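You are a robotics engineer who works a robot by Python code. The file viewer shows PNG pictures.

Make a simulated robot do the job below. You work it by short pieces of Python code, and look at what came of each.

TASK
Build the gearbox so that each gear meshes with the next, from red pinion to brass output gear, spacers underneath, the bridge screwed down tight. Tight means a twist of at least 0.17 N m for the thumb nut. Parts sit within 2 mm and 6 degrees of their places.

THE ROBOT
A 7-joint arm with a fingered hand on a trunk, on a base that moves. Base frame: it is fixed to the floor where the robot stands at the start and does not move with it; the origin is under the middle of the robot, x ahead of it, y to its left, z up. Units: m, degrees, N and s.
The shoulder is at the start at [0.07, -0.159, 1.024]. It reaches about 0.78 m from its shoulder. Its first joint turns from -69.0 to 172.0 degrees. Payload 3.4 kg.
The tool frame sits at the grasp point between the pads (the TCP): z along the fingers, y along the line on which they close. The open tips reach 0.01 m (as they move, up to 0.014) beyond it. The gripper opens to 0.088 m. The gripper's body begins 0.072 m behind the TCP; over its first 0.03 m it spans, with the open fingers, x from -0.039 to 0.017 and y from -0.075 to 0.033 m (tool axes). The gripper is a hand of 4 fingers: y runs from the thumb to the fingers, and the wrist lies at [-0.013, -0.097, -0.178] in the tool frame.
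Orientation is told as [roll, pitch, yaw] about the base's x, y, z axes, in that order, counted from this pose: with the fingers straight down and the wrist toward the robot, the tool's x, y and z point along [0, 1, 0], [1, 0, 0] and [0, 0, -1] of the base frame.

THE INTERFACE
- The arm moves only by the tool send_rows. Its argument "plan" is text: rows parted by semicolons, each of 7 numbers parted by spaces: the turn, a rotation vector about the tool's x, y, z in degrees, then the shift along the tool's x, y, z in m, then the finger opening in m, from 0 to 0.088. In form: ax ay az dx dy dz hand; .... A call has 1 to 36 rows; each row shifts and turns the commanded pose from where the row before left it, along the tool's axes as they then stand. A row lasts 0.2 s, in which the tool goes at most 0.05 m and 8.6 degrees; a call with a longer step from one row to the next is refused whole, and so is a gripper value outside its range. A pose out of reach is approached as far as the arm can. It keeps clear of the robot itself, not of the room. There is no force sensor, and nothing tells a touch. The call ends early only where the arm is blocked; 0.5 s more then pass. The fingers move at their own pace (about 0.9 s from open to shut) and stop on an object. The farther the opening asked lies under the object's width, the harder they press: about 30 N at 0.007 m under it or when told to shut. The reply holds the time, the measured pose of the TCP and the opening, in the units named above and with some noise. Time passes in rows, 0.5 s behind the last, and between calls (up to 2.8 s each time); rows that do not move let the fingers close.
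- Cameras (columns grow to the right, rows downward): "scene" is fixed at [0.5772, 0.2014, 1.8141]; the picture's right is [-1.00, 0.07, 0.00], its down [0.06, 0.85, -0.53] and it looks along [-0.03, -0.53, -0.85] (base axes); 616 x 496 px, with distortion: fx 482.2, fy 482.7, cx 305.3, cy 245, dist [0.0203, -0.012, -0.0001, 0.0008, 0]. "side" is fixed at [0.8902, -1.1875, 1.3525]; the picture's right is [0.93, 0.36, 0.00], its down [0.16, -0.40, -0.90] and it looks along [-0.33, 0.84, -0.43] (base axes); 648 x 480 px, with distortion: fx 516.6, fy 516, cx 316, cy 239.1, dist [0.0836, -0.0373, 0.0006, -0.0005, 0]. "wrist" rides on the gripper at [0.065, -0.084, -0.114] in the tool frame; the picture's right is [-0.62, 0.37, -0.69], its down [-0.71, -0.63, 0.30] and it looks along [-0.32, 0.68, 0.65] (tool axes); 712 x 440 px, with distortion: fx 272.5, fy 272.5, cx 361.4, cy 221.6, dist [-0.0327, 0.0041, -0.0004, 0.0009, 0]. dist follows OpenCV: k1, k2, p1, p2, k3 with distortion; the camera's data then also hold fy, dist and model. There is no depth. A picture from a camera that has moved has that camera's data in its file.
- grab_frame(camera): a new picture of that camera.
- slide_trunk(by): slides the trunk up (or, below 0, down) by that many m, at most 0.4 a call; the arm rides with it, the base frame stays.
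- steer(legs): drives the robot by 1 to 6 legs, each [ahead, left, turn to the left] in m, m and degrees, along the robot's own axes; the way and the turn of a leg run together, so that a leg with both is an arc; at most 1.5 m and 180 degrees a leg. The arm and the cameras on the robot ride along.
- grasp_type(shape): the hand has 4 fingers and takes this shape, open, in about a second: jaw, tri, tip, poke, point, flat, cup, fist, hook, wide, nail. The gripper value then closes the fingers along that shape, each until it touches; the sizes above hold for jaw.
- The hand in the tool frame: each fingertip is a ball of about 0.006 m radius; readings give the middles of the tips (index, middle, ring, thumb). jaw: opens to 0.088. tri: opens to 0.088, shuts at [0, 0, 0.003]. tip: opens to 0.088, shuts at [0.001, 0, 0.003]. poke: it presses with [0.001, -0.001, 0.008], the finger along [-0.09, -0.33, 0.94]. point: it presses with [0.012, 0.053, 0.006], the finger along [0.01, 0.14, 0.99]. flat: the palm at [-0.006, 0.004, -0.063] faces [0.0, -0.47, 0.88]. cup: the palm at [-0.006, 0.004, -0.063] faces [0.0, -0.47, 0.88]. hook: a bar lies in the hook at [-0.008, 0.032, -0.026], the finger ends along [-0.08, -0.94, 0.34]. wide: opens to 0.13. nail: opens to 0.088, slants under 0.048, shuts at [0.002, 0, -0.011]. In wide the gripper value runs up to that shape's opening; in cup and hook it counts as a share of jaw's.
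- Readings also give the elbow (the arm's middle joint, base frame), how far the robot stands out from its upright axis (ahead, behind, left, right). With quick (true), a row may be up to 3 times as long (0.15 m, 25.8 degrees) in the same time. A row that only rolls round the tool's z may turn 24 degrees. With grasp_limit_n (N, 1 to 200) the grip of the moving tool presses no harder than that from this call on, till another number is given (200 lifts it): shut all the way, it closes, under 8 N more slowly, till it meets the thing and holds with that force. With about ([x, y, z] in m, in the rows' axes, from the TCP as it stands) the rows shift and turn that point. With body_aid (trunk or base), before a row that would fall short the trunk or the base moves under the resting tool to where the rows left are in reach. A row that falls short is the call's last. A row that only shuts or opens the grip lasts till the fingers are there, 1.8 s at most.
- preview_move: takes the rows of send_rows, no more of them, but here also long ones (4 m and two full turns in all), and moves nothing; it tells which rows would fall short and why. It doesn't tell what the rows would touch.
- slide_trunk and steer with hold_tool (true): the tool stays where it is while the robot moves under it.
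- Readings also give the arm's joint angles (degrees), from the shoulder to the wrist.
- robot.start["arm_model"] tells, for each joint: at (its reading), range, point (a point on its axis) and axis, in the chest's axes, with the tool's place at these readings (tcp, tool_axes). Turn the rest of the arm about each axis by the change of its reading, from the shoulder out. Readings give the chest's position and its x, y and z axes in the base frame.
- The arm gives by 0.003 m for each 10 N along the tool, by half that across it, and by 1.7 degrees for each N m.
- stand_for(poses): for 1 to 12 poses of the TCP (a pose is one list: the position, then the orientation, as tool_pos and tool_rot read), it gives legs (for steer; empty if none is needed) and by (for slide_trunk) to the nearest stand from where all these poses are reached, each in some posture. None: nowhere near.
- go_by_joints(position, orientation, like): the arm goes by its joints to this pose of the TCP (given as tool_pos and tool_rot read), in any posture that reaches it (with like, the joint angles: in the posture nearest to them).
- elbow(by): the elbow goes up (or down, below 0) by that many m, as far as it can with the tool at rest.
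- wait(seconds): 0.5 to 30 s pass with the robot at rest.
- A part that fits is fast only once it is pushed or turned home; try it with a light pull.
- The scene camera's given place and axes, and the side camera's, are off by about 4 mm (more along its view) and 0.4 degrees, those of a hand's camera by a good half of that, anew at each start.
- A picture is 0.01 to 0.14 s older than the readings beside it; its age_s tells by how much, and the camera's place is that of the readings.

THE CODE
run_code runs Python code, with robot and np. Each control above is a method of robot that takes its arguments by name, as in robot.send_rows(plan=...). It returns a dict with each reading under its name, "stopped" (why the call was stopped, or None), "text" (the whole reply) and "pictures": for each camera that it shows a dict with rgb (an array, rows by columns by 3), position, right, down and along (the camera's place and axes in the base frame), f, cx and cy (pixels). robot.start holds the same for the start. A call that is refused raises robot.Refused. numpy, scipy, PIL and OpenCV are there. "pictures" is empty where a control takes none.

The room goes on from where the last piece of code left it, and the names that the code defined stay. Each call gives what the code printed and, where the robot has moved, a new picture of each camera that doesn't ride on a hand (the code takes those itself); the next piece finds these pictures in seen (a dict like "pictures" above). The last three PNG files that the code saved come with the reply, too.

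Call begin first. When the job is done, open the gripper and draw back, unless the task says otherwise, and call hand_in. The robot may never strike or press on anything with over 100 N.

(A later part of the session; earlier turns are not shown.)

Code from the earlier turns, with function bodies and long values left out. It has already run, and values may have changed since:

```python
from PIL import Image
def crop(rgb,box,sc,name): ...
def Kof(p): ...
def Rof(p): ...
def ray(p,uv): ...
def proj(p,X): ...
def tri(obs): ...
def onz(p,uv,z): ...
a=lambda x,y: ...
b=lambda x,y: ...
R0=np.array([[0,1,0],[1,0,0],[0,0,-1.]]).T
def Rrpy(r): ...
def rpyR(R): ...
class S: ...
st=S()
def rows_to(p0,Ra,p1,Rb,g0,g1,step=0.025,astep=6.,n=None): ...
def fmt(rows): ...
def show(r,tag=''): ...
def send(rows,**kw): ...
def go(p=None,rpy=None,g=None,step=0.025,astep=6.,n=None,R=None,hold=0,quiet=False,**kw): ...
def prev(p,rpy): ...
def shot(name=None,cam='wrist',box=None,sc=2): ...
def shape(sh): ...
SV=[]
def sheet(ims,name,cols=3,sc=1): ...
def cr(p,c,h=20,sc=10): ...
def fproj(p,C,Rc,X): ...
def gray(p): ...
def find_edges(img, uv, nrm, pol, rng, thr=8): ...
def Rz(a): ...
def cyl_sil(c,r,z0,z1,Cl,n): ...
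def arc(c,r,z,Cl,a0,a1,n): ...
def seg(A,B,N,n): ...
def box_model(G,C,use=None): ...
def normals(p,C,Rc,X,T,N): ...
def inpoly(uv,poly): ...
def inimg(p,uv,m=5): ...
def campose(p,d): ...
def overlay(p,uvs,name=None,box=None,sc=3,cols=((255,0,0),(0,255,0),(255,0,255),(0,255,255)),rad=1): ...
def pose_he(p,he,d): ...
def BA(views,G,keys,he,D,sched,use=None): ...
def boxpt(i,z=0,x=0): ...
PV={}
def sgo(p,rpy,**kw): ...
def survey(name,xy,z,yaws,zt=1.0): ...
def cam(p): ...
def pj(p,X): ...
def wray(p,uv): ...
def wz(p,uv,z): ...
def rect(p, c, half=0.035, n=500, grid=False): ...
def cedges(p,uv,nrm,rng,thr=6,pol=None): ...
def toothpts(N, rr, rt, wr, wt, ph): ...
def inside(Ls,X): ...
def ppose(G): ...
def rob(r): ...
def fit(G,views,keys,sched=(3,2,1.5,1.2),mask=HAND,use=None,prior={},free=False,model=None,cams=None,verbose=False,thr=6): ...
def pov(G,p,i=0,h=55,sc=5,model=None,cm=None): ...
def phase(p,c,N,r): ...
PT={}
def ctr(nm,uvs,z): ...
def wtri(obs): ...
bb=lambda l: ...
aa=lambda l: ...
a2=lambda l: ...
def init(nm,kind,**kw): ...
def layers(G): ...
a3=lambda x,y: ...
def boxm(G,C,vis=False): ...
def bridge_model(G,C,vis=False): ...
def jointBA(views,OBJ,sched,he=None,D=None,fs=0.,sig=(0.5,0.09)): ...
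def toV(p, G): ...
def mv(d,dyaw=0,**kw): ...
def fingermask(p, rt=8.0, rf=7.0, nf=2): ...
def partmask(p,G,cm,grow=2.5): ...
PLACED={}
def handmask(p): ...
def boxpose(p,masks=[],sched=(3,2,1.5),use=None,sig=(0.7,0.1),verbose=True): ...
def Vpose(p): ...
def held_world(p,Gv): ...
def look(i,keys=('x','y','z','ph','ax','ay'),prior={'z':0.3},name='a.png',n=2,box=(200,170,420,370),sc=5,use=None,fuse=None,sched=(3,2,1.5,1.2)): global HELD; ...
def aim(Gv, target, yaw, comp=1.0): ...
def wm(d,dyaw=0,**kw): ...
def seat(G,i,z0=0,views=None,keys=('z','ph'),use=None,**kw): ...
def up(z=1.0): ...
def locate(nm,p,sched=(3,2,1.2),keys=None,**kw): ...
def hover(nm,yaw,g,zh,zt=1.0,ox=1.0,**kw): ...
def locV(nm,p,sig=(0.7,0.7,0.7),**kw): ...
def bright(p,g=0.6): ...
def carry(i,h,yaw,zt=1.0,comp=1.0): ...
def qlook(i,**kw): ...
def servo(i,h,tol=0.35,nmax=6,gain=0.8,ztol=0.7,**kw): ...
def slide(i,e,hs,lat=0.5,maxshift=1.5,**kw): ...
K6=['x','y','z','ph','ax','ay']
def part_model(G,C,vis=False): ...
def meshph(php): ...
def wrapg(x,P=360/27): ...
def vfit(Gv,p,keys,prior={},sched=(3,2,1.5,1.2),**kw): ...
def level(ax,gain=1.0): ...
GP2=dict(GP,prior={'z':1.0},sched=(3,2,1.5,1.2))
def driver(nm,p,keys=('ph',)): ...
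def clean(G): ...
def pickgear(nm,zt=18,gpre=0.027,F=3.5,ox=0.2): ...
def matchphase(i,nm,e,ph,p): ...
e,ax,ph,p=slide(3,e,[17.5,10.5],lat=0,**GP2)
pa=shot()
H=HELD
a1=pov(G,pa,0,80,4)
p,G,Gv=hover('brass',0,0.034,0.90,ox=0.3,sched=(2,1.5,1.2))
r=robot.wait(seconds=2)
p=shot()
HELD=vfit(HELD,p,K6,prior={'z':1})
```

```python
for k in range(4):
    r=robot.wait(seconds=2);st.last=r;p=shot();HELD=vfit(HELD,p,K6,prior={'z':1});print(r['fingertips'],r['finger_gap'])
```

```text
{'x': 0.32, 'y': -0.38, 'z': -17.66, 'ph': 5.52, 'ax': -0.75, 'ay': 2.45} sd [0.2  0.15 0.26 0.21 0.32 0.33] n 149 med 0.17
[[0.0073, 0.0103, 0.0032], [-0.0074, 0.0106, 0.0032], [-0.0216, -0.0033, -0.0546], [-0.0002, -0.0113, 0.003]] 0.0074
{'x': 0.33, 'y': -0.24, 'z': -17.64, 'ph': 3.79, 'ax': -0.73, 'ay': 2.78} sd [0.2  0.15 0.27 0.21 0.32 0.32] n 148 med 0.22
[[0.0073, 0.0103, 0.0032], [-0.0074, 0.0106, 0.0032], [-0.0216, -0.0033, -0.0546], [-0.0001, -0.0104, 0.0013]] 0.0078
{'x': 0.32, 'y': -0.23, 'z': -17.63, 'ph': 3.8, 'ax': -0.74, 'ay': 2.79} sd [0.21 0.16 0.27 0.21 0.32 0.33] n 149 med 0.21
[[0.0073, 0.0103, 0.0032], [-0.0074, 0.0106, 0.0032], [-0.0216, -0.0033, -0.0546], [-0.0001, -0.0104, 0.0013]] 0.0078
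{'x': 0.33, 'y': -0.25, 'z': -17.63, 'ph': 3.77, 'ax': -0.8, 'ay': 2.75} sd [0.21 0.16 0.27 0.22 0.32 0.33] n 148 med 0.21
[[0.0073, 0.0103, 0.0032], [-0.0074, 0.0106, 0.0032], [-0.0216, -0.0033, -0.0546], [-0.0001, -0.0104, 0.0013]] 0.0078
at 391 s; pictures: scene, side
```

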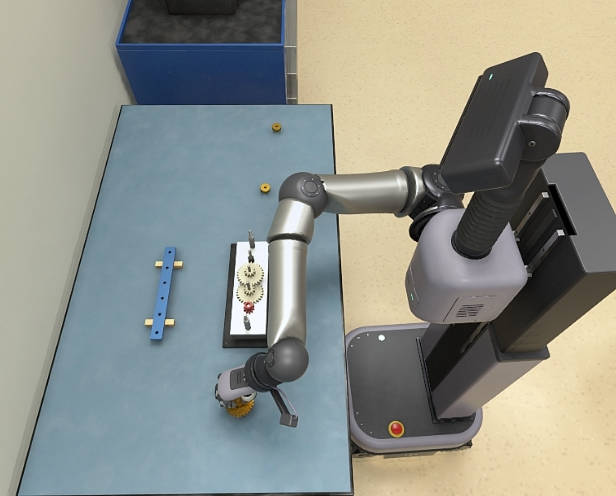

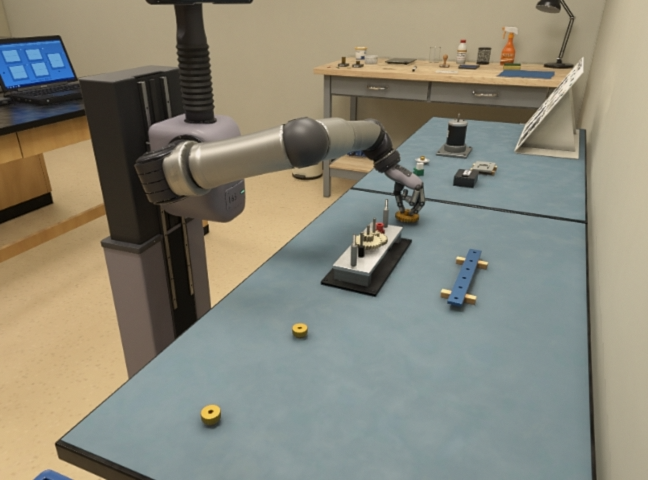

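```python
want=meshph(PLACED['W2']['ph']+PLACED['W2']['dph']);yaw=10+wrapg(want-HELD['ph']-10);print(want,yaw)
sgo([st.p[0],st.p[1],1.01],rpyR(st.R),quiet=True,step=0.01)
carry(4,66,yaw,zt=1.01)
e,ax,ph,p=qlook(4,**GP2);level(ax,0.8)
e,ax,ph,p=servo(4,53,**GP2)
```

```text
8.343446644526335 4.5748684835627405
 t 400.0 pos [0.6516, -0.3312, 0.9727] rot [1.0, -2.8, 4.8] gap 0.0074 err mm [-0.  -0.8 -0.9] q [116.1, 60.3, 87.5, 127.9, 77.2, 79.4, -114.8] 
  e [ 0.84 -1.79 65.36] tilt [-1.   1.2] ph 8.1 | inhand [  0.68  -0.72 -17.86  -2.25   1.97] gap 0.0074
  e [ 0.55 -2.05 65.16] tilt [ 0.9 -0.8] ph 7.1 | inhand [  0.5   -0.64 -17.83  -1.28   3.13] gap 0.0073
  e [ 1.03  0.43 54.62] tilt [ 1. -1.] ph 7.2 | inhand [  0.62  -0.71 -18.02  -1.09   3.21] gap 0.0073
  e [ 0.01 -0.19 53.59] tilt [ 1.1 -0.9] ph 7.0 | inhand [  0.43  -0.63 -17.79  -1.19   3.29] gap 0.0073
at 403 s; pictures: scene, side, a.png
```

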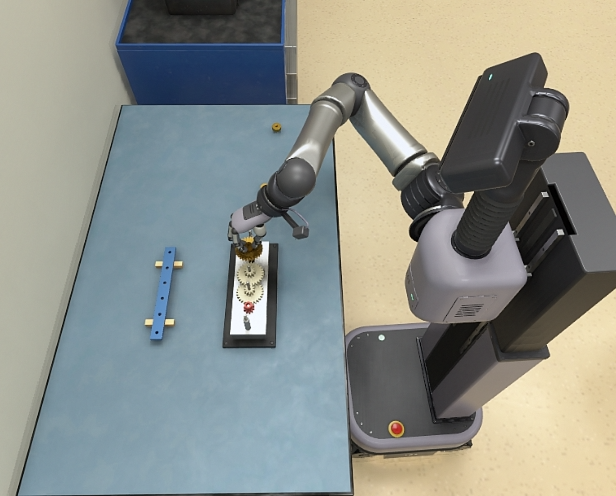

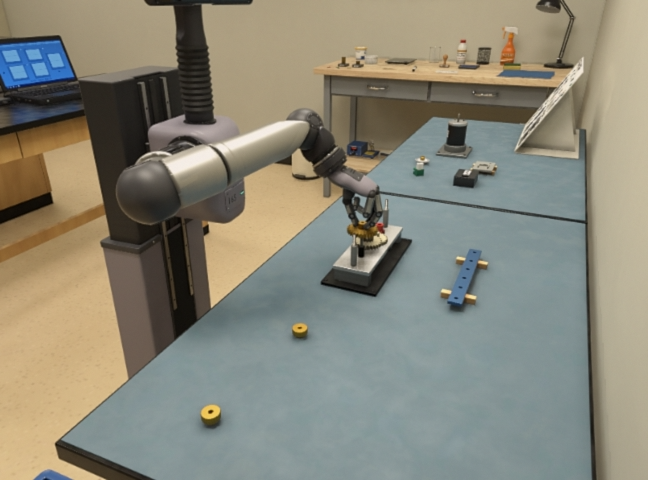

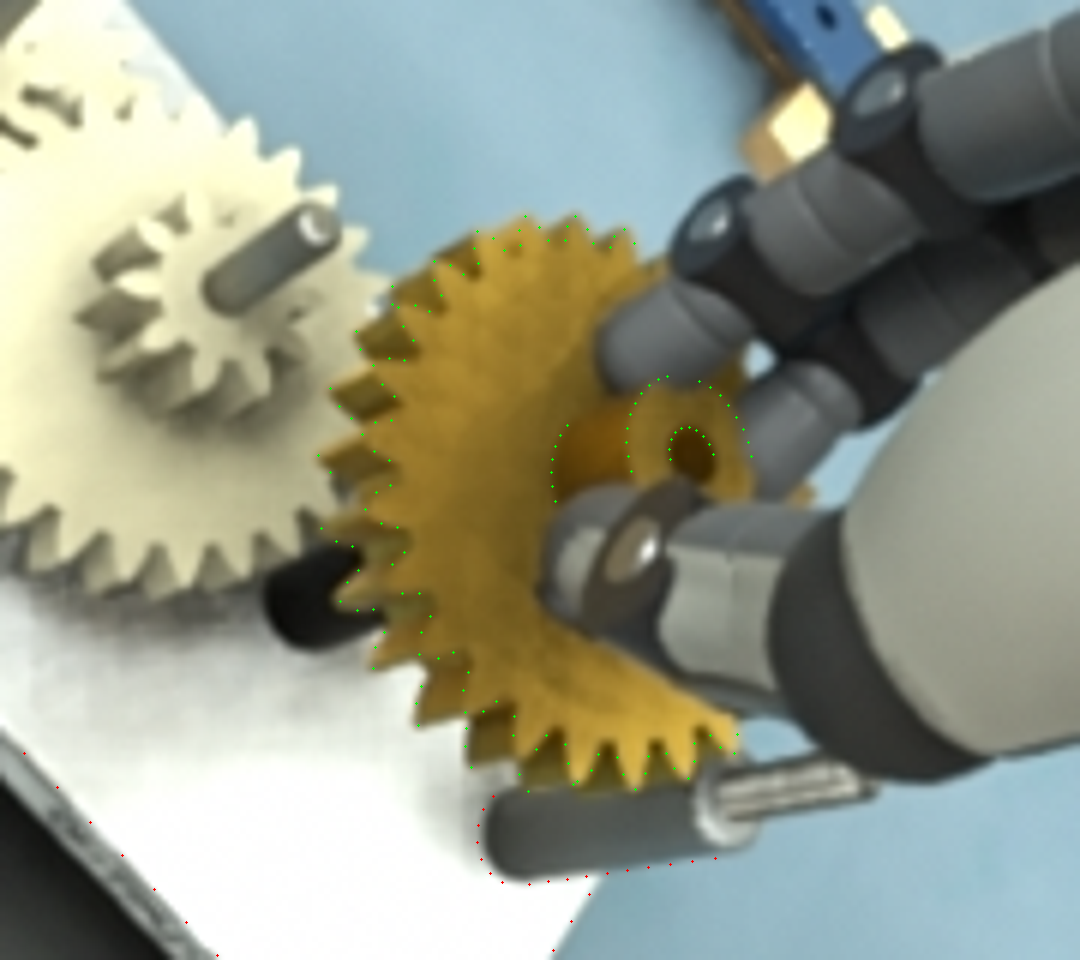

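```python
z0=HELD['z']
wm([-0.2,0.3,-2],step=0.001,quiet=True);e,ax,ph,p=qlook(4,**GP2)
wm([-0.2-e[0],0.1-e[1],0],quiet=True,hold=0);wm([0,0,-4],step=0.001,quiet=True);e,ax,ph,p=qlook(4,**GP2)
if HELD['z']-z0<1.2: e,ax,ph,p=slide(4,e,[41,33],lat=0,**GP2)
if abs(e[2]-33)<2: e,ph,p=matchphase(4,'W2',e,ph,p)
```

```text
e [-0.51  0.04 51.62] tilt [ 1.  -0.8] ph 7.0 | inhand [  0.39  -0.65 -17.73  -1.3    3.26] gap 0.0073
  e [-0.45  0.25 47.55] tilt [2.3 1.3] ph 6.8 | inhand [ -0.18  -1.36 -17.71  -3.32   4.68] gap 0.0077
  e [-0.86  0.21 41.6 ] tilt [2.4 1.4] ph 6.4 | inhand [ -0.75  -1.39 -17.54  -3.48   4.88] gap 0.0077
  e [-0.79  0.61 33.01] tilt [ 1.6 -0.1] ph 6.2 | inhand [ -0.5   -1.11 -17.62  -2.05   3.89] gap 0.0077
{'ph': 78.3} sd [0.09] n 161 med 0.45
want 8.366805309786681 d 2.1459674660171766
  e [-0.64  0.47 32.75] tilt [ 1.3 -0.1] ph 7.7 | inhand [ -0.37  -1.01 -17.88  -1.8    3.62] gap 0.0077
{'ph': 78.4} sd [0.09] n 158 med 0.41
want 8.330970394225641 d 0.639115215791751
  e [-0.59  0.39 32.83] tilt [ 1.1 -0. ] ph 8.4 | inhand [ -0.42  -1.04 -17.71  -1.91   3.28] gap 0.0087
{'ph': 78.42} sd [0.09] n 159 med 0.34
want 8.322364058184771 d -0.11342238150217199
at 410 s; pictures: scene, side, a.png
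```

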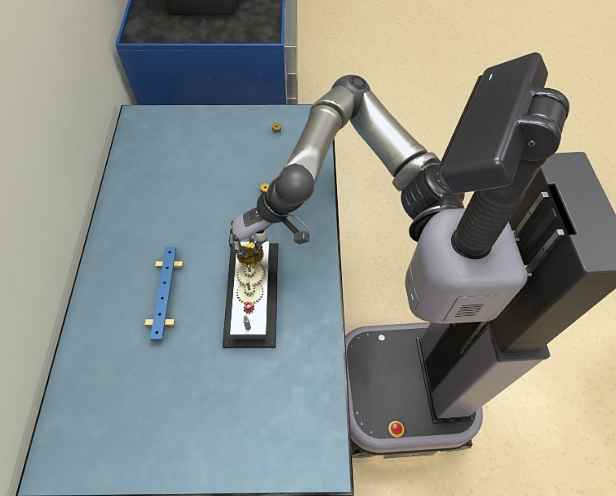

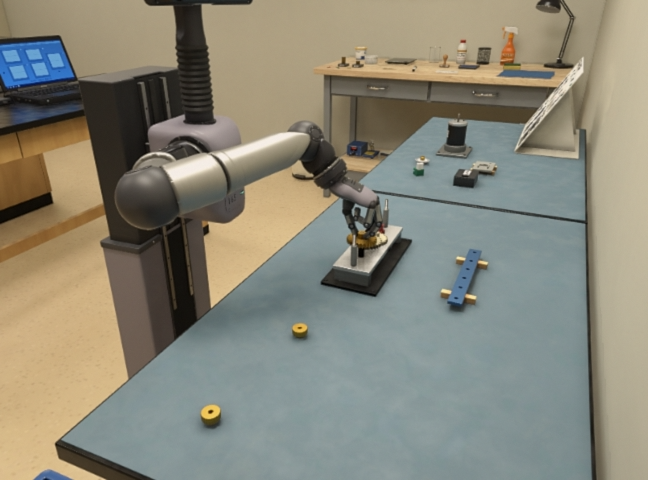

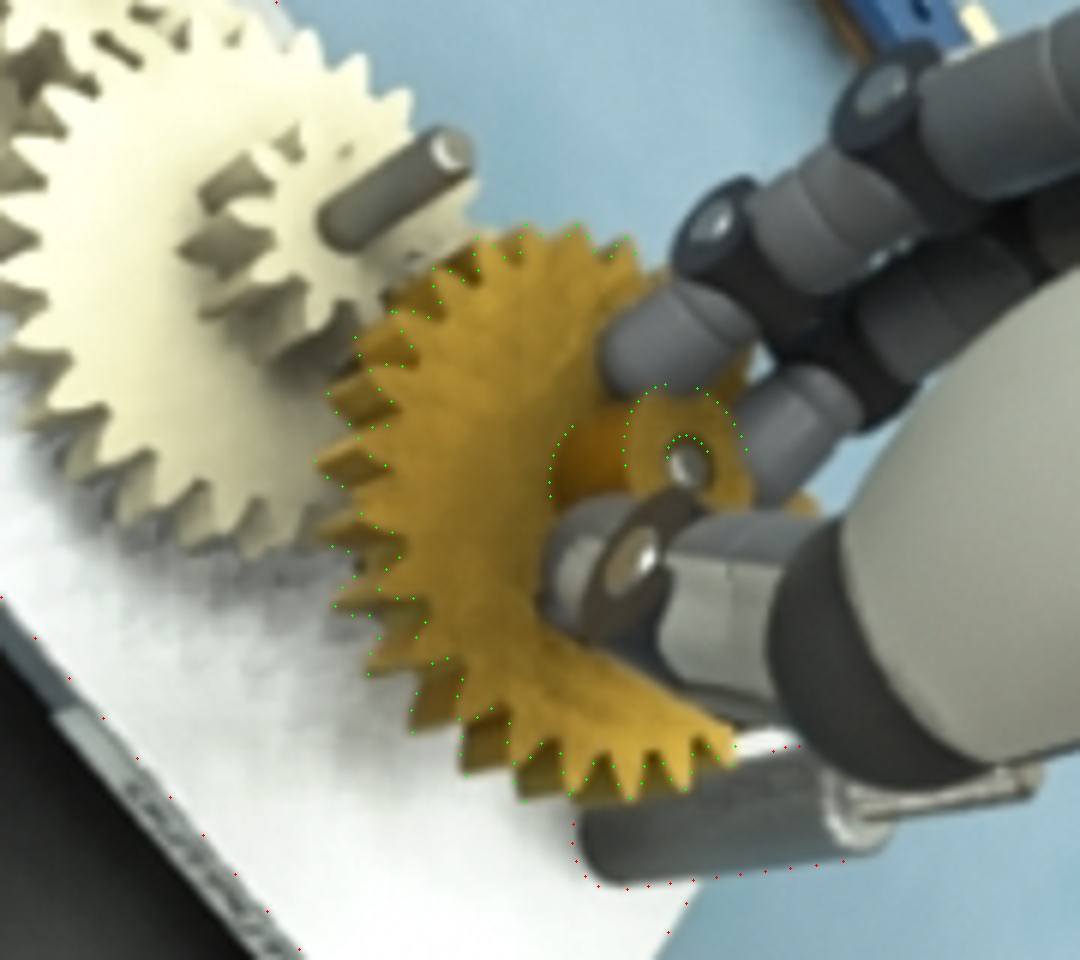

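```python
e,ax,ph,p=slide(4,e,[27.5,20.8],lat=0,**GP2)
```

```text
e [-0.54  0.42 28.2 ] tilt [0.7 0.3] ph 10.3 | inhand [ -0.35  -1.78 -17.58  -2.27   3.11] gap 0.0092
  e [-0.57  0.41 22.4 ] tilt [0.7 0.1] ph 9.2 | inhand [  0.28  -1.61 -17.32  -2.11   3.01] gap 0.0096
at 413 s; pictures: scene, side, a.png
```

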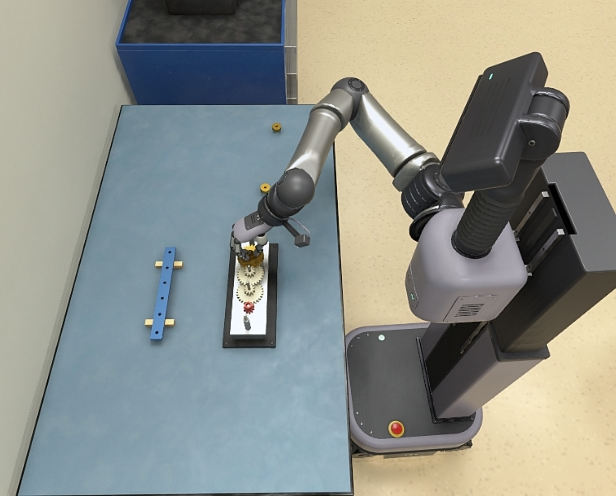

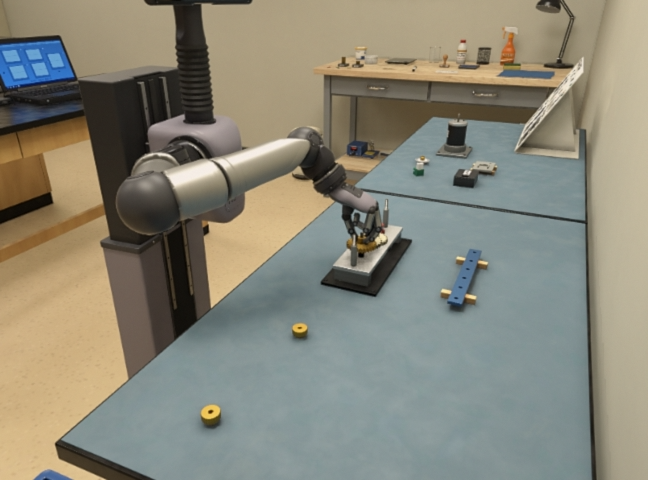

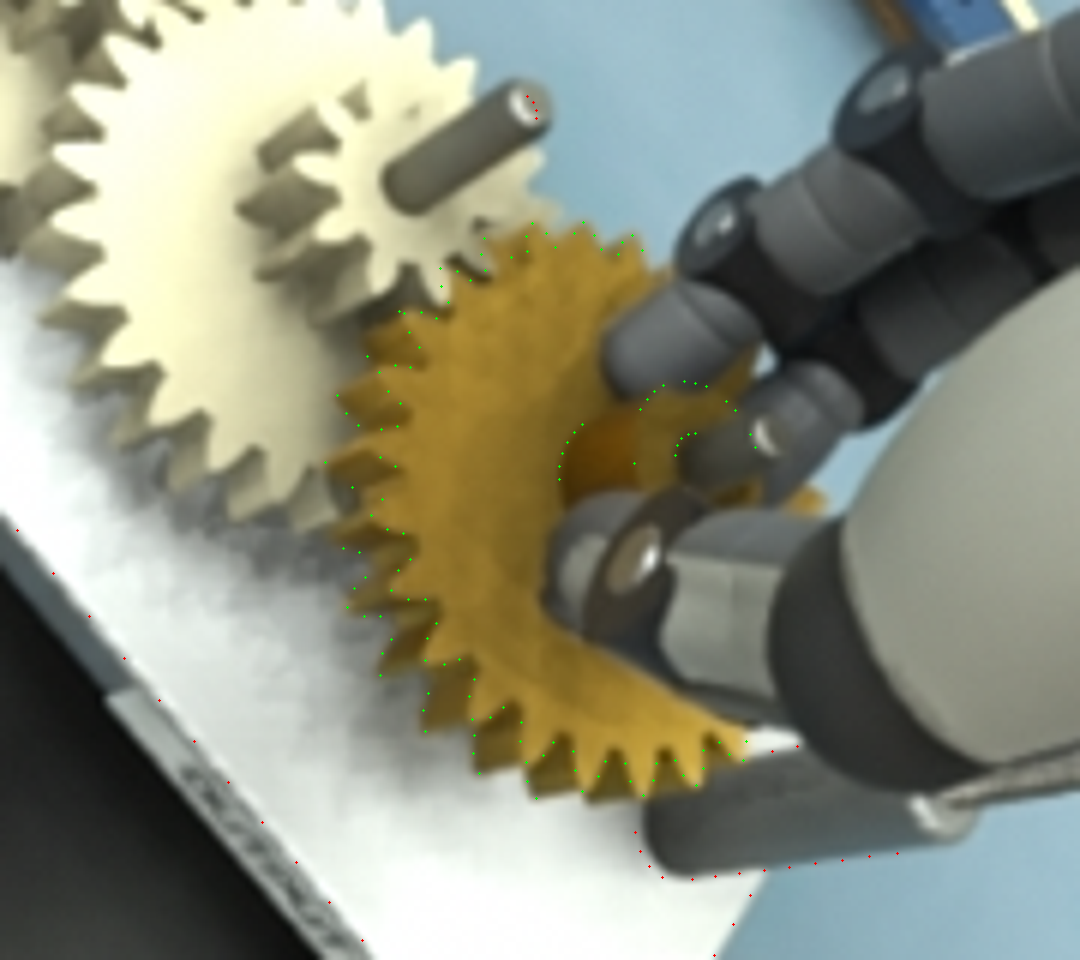

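```python
wm([0,0,-1.0],quiet=True);go(g=0.017,hold=1,quiet=True);go(g=0.028,hold=1,quiet=True)
wm([0,0,50],step=0.008);H=HELD;HELD=None
PLACED['brass']=dict(clean(H),ph=ph,ax=0,ay=0);PLACED['brass'].update(zip('xyz',boxpt(4,21)*1000))
go(g=0.006,quiet=True)
VS=[]
for p_,rp in [([0.665,-0.33,0.985],[0,0,5]),([0.63,-0.32,0.99],[0,-22,10]),([0.70,-0.30,0.99],[0,0,25]),([0.66,-0.33,1.0],[0,0,-75])]:
    sgo(p_,rp,hold=3,quiet=True);p=shot();boxpose(p);VS.append(p)
for nm in('red','W1','W2','brass'):
    print(nm);G=fit(PLACED[nm],VS[:3],['x','y','z','ph','ax','ay'],(2,1.5,1.2),mask=handmask(VS[0]),verbose=True,use=lambda t:t!='bore')
sheet([p['rgb'][30:440,0:420] for p in VS],'a.png',2,2)
```

```text
t 418.9 pos [0.6524, -0.328, 0.9768] rot [1.8, -2.1, 7.2] gap 0.0279 err mm [ 1.7  1.  -0.9] q [115.3, 60.6, 88.6, 127.0, 79.1, 78.0, -117.7] 
boxpose d [-0.6   0.38  0.27  0.02 -0.04 -0.02] n 134 med 0.27
boxpose d [-0.65 -0.59  0.87  0.05 -0.   -0.02] n 151 med 0.25
boxpose d [-0.13  0.3  -0.2  -0.03  0.03 -0.05] n 116 med 0.27
boxpose d [ 0.09 -0.48  0.13 -0.04 -0.   -0.02] n 68 med 0.11
red
{'x': 659.49, 'y': -219.65, 'z': 891.74, 'ph': 22.57, 'ax': 0.09, 'ay': -0.34} sd [0.09 0.1  0.13 0.37 0.3  0.27] n 327 med 0.36
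W1
{'x': 657.25, 'y': -256.25, 'z': 891.1, 'ph': 8.58, 'ax': 0.08, 'ay': -0.95} sd [0.06 0.06 0.1  0.09 0.2  0.18] n 477 med 0.41
W2
{'x': 654.83, 'y': -293.19, 'z': 901.34, 'ph': 76.38, 'ax': 0.01, 'ay': -0.37} sd [0.06 0.05 0.1  0.08 0.2  0.16] n 527 med 0.34
brass
{'x': 652.6, 'y': -330.0, 'z': 912.04, 'ph': 10.13, 'ax': -0.03, 'ay': 0.45} sd [0.05 0.04 0.08 0.07 0.16 0.15] n 639 med 0.43
at 429 s; pictures: scene, side, a.png
```

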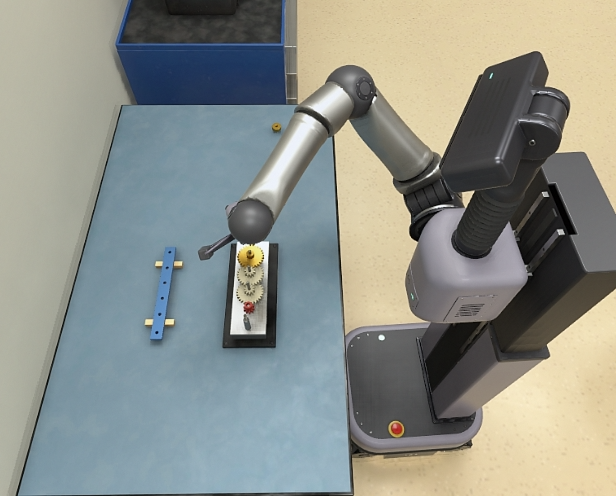

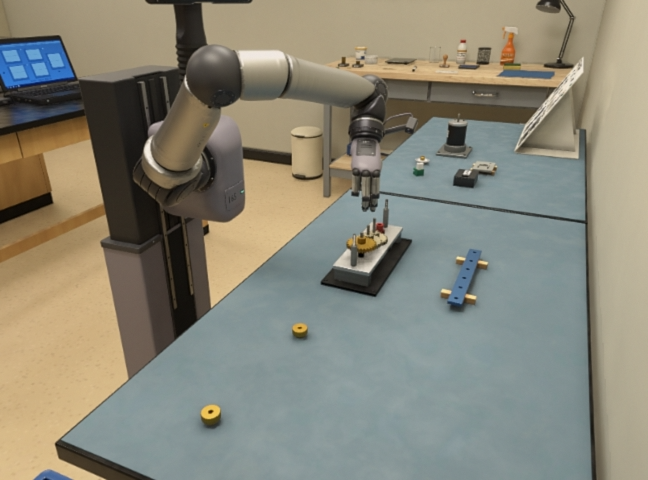

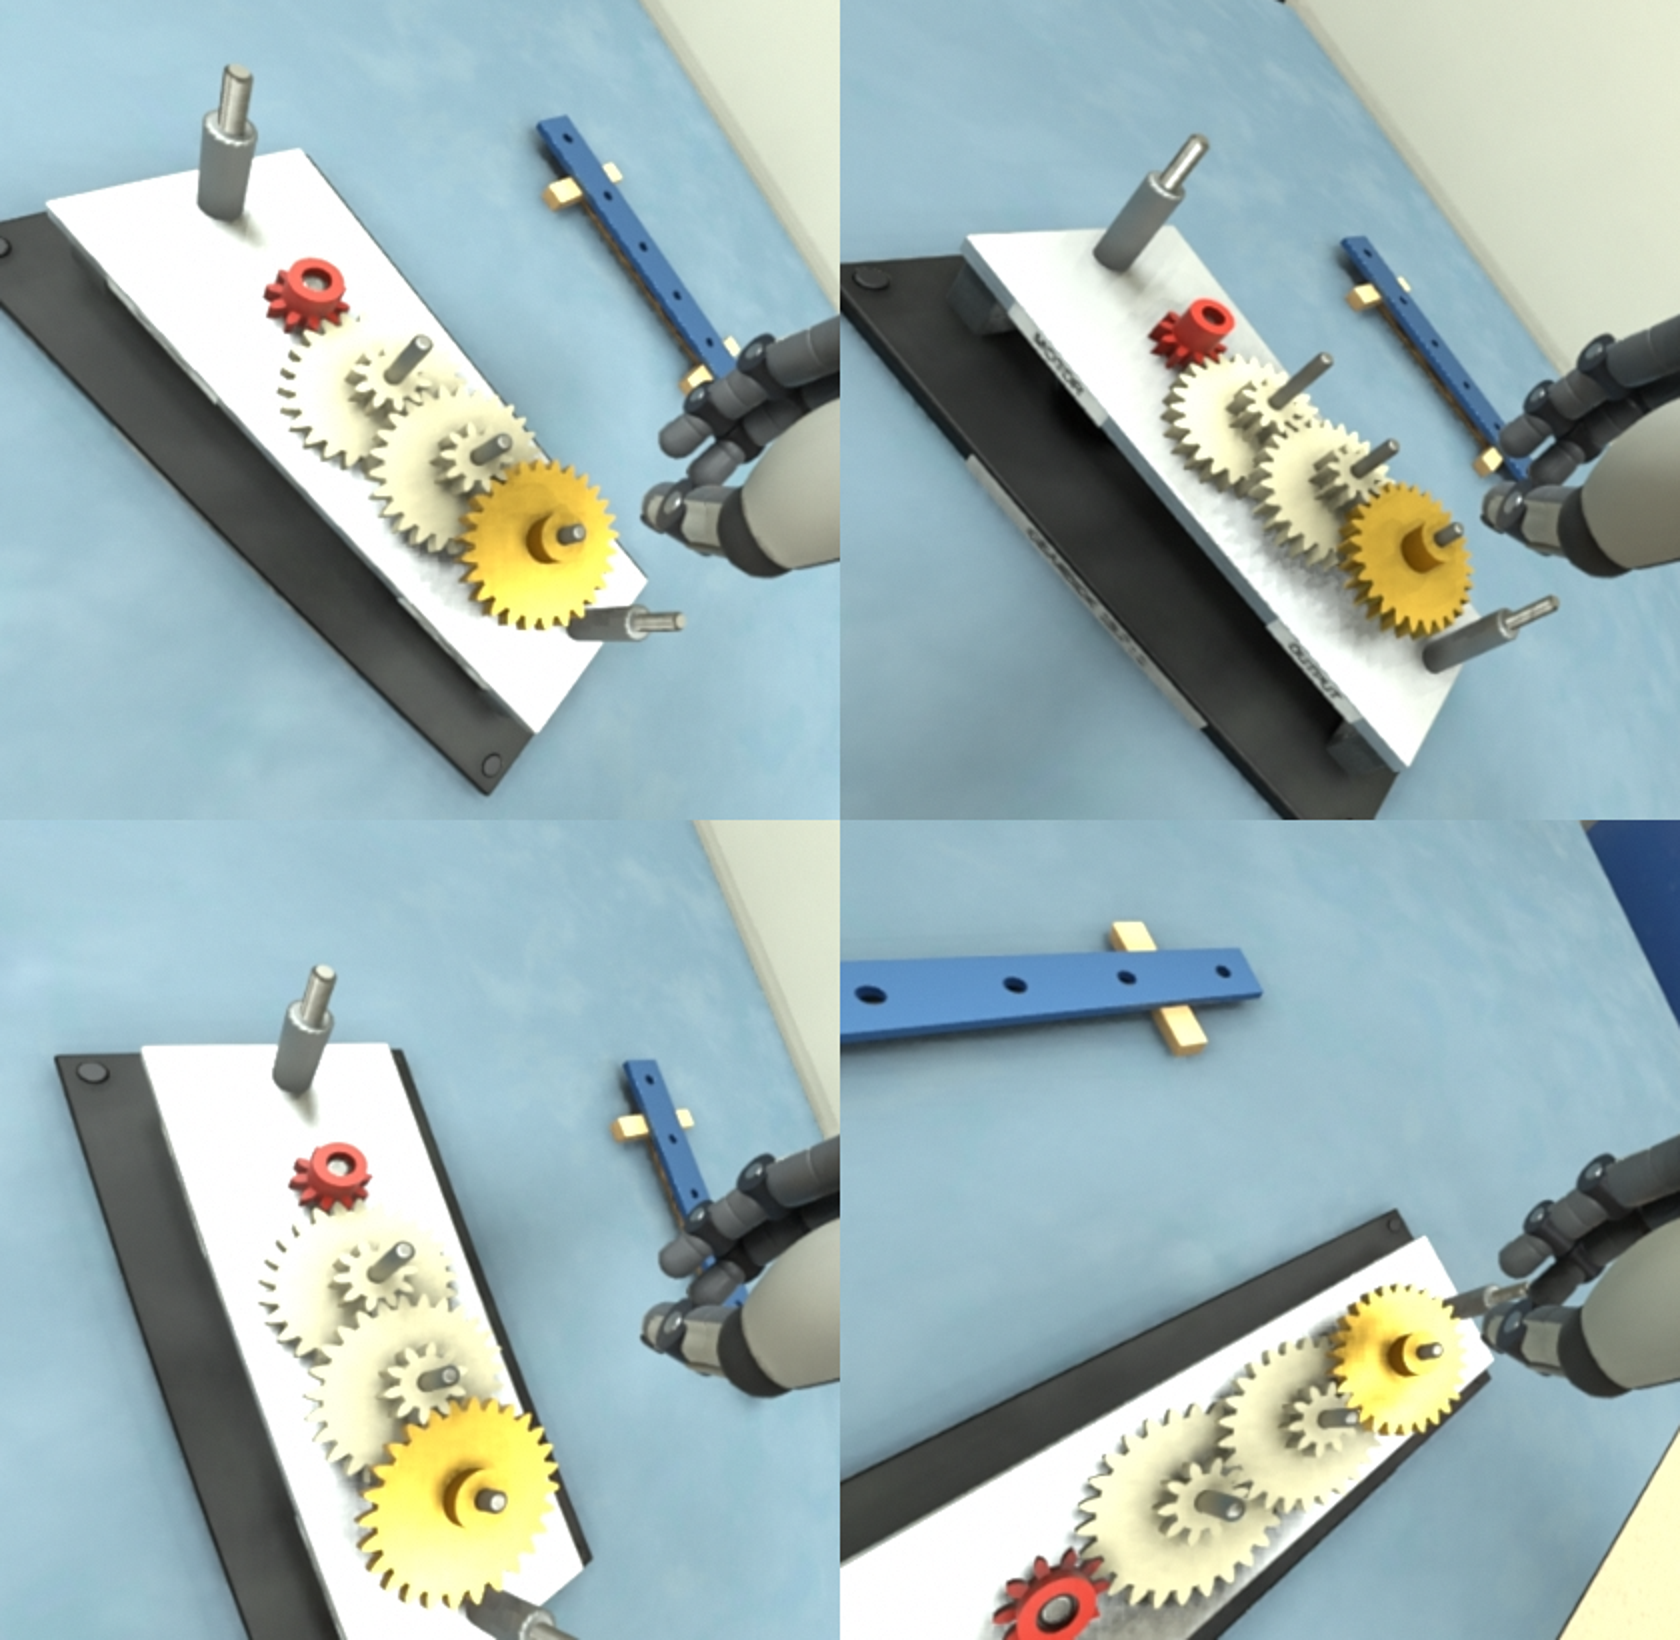

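```python
for nm in('red','W1','W2','brass'):
    G=fit(PLACED[nm],VS[:3],['z','ph'],(2,1.5,1.2),mask=handmask(VS[0]),use=lambda t:t!='bore');PLACED[nm].update(z=G['z'],ph=G['ph'])
sgo(boxpt(1,105),[0,0,8],quiet=True);shape('poke')
sgo(boxpt(1,46)+[-0.0015,-0.001,0],[0,0,8],hold=3);p0=shot();boxpose(p0);t=Vpose(p0)[0]-boxpt(1)*1000;print(t)
G0=fit(PLACED['red'],[p0],['z','ph'],(2,1.5,1.2),mask=handmask(p0),verbose=True)
wm([-1.0-t[0],-1.2-t[1],32-t[2]],step=0.004)
for dz in(-6,-4,-3):
    r=wm([0,0,dz],step=0.001);print(r['fingertips'][0])
    if np.abs(np.array(r['fingertips'][0])-[0.001,0,0.003]).max()>0.006: break
p=shot('b.png',box=(200,170,460,370),sc=3)
sgo([st.p[0],st.p[1],boxpt(1,46)[2]],[0,0,8],hold=3,step=0.005);p1=shot();boxpose(p1)
G1=fit(PLACED['red'],[p1],['z','ph'],(2,1.5,1.2),mask=handmask(p1),verbose=True)
sheet([pov(G0,p0,0,35,8),pov(G1,p1,0,35,8)],'a.png',2)
```

```text
poke [[0.0017, 0.0011, 0.0025], [-0.0073, -0.0029, -0.0366], [-0.0216, -0.0059, -0.041], [0.0112, 0.0024, -0.0297]] 0.0
 t 435.4 pos [0.659, -0.2196, 0.9318] rot [0.5, 1.1, 8.0] gap 0.0 err mm [ 0.9  0.9 -4.2] q [132.6, 31.6, 62.6, 119.2, 83.6, 61.4, -98.9] 
boxpose d [ 0.34  0.29  0.47 -0.   -0.06 -0.02] n 89 med 0.36
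[ 0.1341  0.1362 42.987 ]
{'z': 891.14, 'ph': 23.2} sd [0.08 0.41] n 118 med 0.26
 t 436.5 pos [0.6611, -0.2211, 0.9236] rot [0.5, 1.1, 8.0] gap 0.0 err mm [ 4.1  0.8 -1.4] q [131.8, 31.8, 61.6, 120.0, 81.7, 60.6, -97.6] 
 t 438.2 pos [0.6596, -0.2213, 0.9197] rot [0.2, 0.7, 7.8] gap 0.0 err mm [2.6 0.6 0.7] q [131.6, 31.3, 61.2, 120.1, 80.7, 60.5, -96.8] 
[0.0026, -0.0016, 0.0022]
 t 439.5 pos [0.66, -0.2211, 0.9193] rot [0.1, 0.4, 7.9] gap 0.0 err mm [3.  0.8 4.3] q [131.5, 31.3, 61.0, 120.1, 80.3, 60.3, -96.6] 
[0.0021, -0.0027, 0.0011]
 t 441.1 pos [0.6598, -0.2212, 0.9192] rot [0.2, 0.1, 8.0] gap 0.0 err mm [2.8 0.7 7.2] q [131.5, 31.4, 60.9, 120.2, 79.9, 60.2, -96.4] 
[0.0021, -0.001, 0.0018]
 t 443.1 pos [0.6613, -0.2209, 0.9345] rot [0.1, 1.1, 8.1] gap 0.0 err mm [ 4.3  1.  -1.5] q [133.0, 31.6, 62.2, 119.0, 83.8, 61.3, -99.3] 
boxpose d [-0.27  0.24 -0.12  0.03 -0.02 -0.05] n 92 med 0.35
{'z': 891.13, 'ph': 23.15} sd [0.08 0.4 ] n 120 med 0.23
at 443 s; pictures: scene, side, b.png, a.png
```

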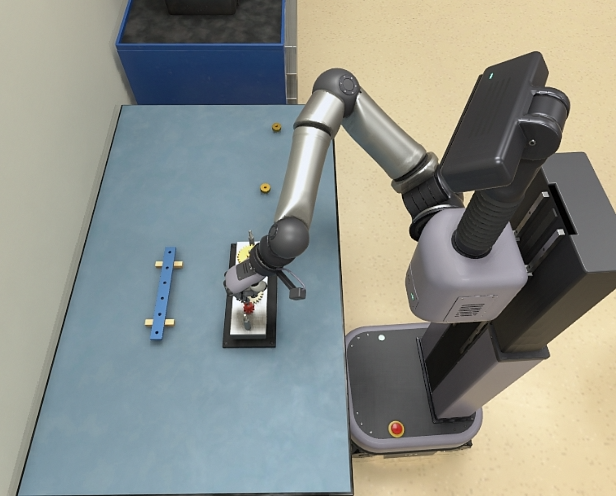

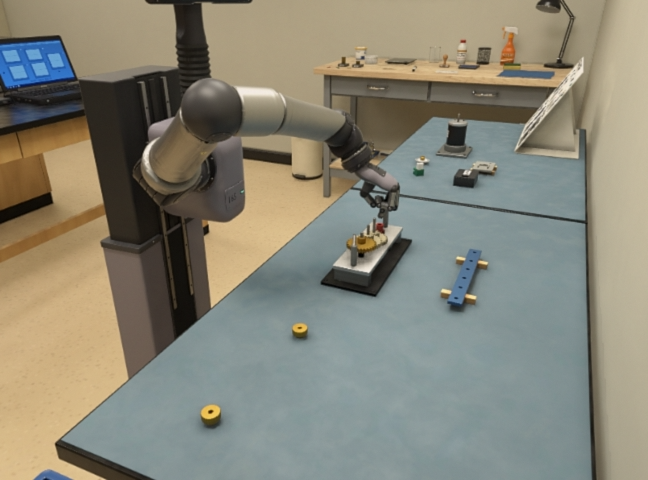

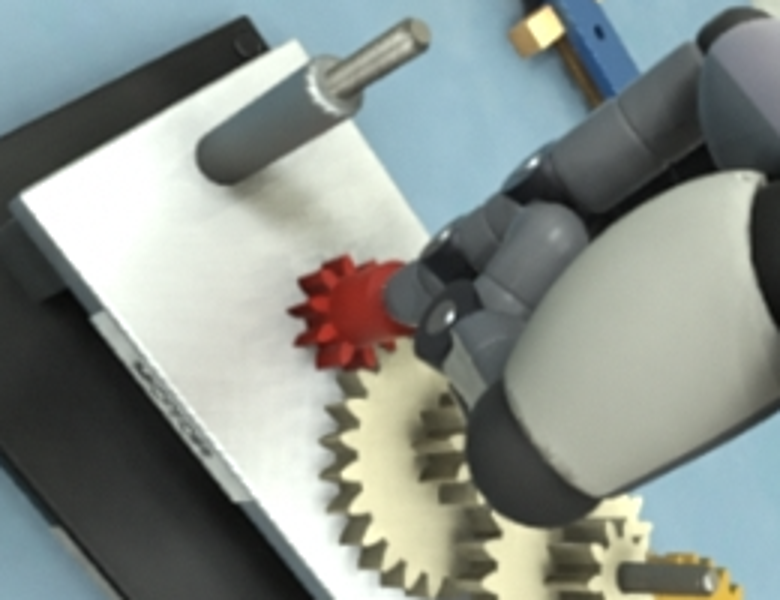

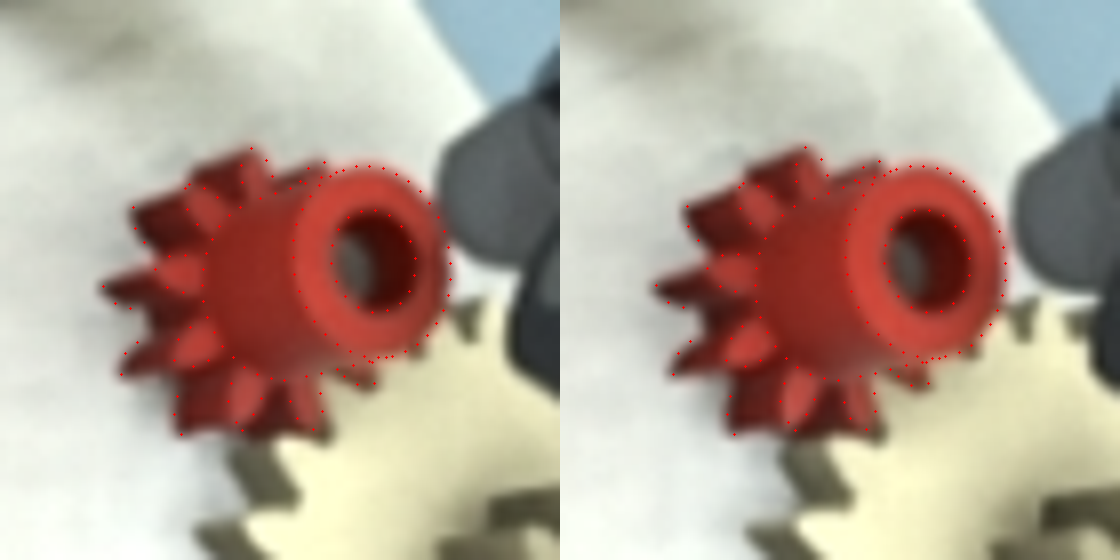

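```python
def resync():
    r=robot.wait(seconds=0.5);st.last=r;p=shot();t,Rv=Vpose(p);st.p=t/1000;st.R=Rv@R0
def stud_model(G,C,vis=False):
    E=[]
    for i in(0,5):
        O=boxpt(i)*1000;Cl=C*1000-O;c=np.zeros(2)
        for e in cyl_sil(c,G['rt'],G['hp']+6,G['ht']-3,Cl,5):E.append((e,O,'s'))
        E.append((arc(c,G['rt']-0.5,G['ht']-0.3,Cl,130,230,6),O,'top'));E.append((arc(c,G['rt'],G['hp'],Cl,-50,50,5),O,'foot'))
        E.append((arc(c,5.7,G['hp']-0.3,Cl,100,125,3),O,'sh'));E.append((arc(c,5.7,G['hp']-0.3,Cl,-125,-100,3),O,'sh'))
    X=np.concatenate([e[0][0]+e[1] for e in E])/1000;T,N=[np.concatenate([e[0][i] for e in E]) for i in(1,2)];tag=np.concatenate([np.full(len(e[0][0]),e[2],dtype='U6') for e in E])
    return X,T,N,np.zeros(len(X)),tag,np.ones(len(X),bool)
vs=[SV[0],SV[1],SV[2],SV[3],SV[4],SV[10],SV[11]]+VS[:3]
G=fit(dict(rt=3.,hp=42.,ht=62.),vs,['rt','hp','ht'],(3,2,1.5),model=stud_model,verbose=True);STUD=clean(G)
ims=[]
for p in (VS[1],SV[11],SV[1]):
    C,Rc=cam(p);uv=fproj(p,C,Rc,stud_model(G,C)[0]);c=pj(p,boxpt(0,50))[0];ims.append(overlay(p,[uv],box=(c[0]-35,c[1]-35,c[0]+35,c[1]+35),sc=7))
B=PT['bridge'];Rb=Rz(np.radians(B['yaw']))
for p in (VS[3],SV[6],PV['bridge'][0]):
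    ys=np.linspace(-108,108,40);pts=lambda z:(np.stack([0*ys+(-12 if (cam(p)[0]*1000-[B['x'],B['y'],0])@Rb[:,0]<0 else 12),ys,0*ys+z],1)@Rb.T+[B['x'],B['y'],B['z']])/1000
    c=pj(p,pts(0)[5])[0];ims.append(overlay(p,[pj(p,pts(0)),pj(p,pts(-5))],box=(c[0]-35,c[1]-35,c[0]+35,c[1]+35),sc=7))
sheet(ims,'a.png',3)
resync();up();shape('tri');resync()
sgo([B['x']/1000,B['y']/1000,1.0],[0,0,B['yaw']],g=0.042,quiet=True);sgo([B['x']/1000,B['y']/1000,0.90],[0,0,B['yaw']],hold=3);p=shot()
G=fit(B,[p],['x','y','yaw'],(3,2,1.2),mask=handmask(p),model=bridge_model,verbose=True);print({k:round(v,2) for k,v in toV(p,G).items() if k in('x','y','z','yaw')})
Image.fromarray(pov(G,p,0,190,3,model=bridge_model)).save('b.png')
```

```text
{'rt': 2.99, 'hp': 40.84, 'ht': 59.8} sd [0.02 0.1  0.11] n 475 med 0.73
tri [[0.0065, 0.0445, 0.0039], [-0.0081, 0.0473, 0.0038], [-0.021, -0.0062, -0.046], [-0.0004, -0.0477, 0.0028]] 0.0833
 t 450.8 pos [0.8438, -0.2854, 0.9002] rot [0.3, -0.2, -3.8] gap 0.0414 err mm [-1.6  1.1  0.2] q [116.4, 22.5, 57.4, 76.2, 86.6, 53.9, -118.7] 
{'x': 844.73, 'y': -286.74, 'yaw': -3.52} sd [0.04 0.06 0.03] n 150 med 0.18
{'x': np.float64(0.47), 'y': np.float64(-1.02), 'z': np.float64(-31.57), 'yaw': np.float64(0.27)}
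at 451 s; pictures: scene, side, a.png, b.png
```

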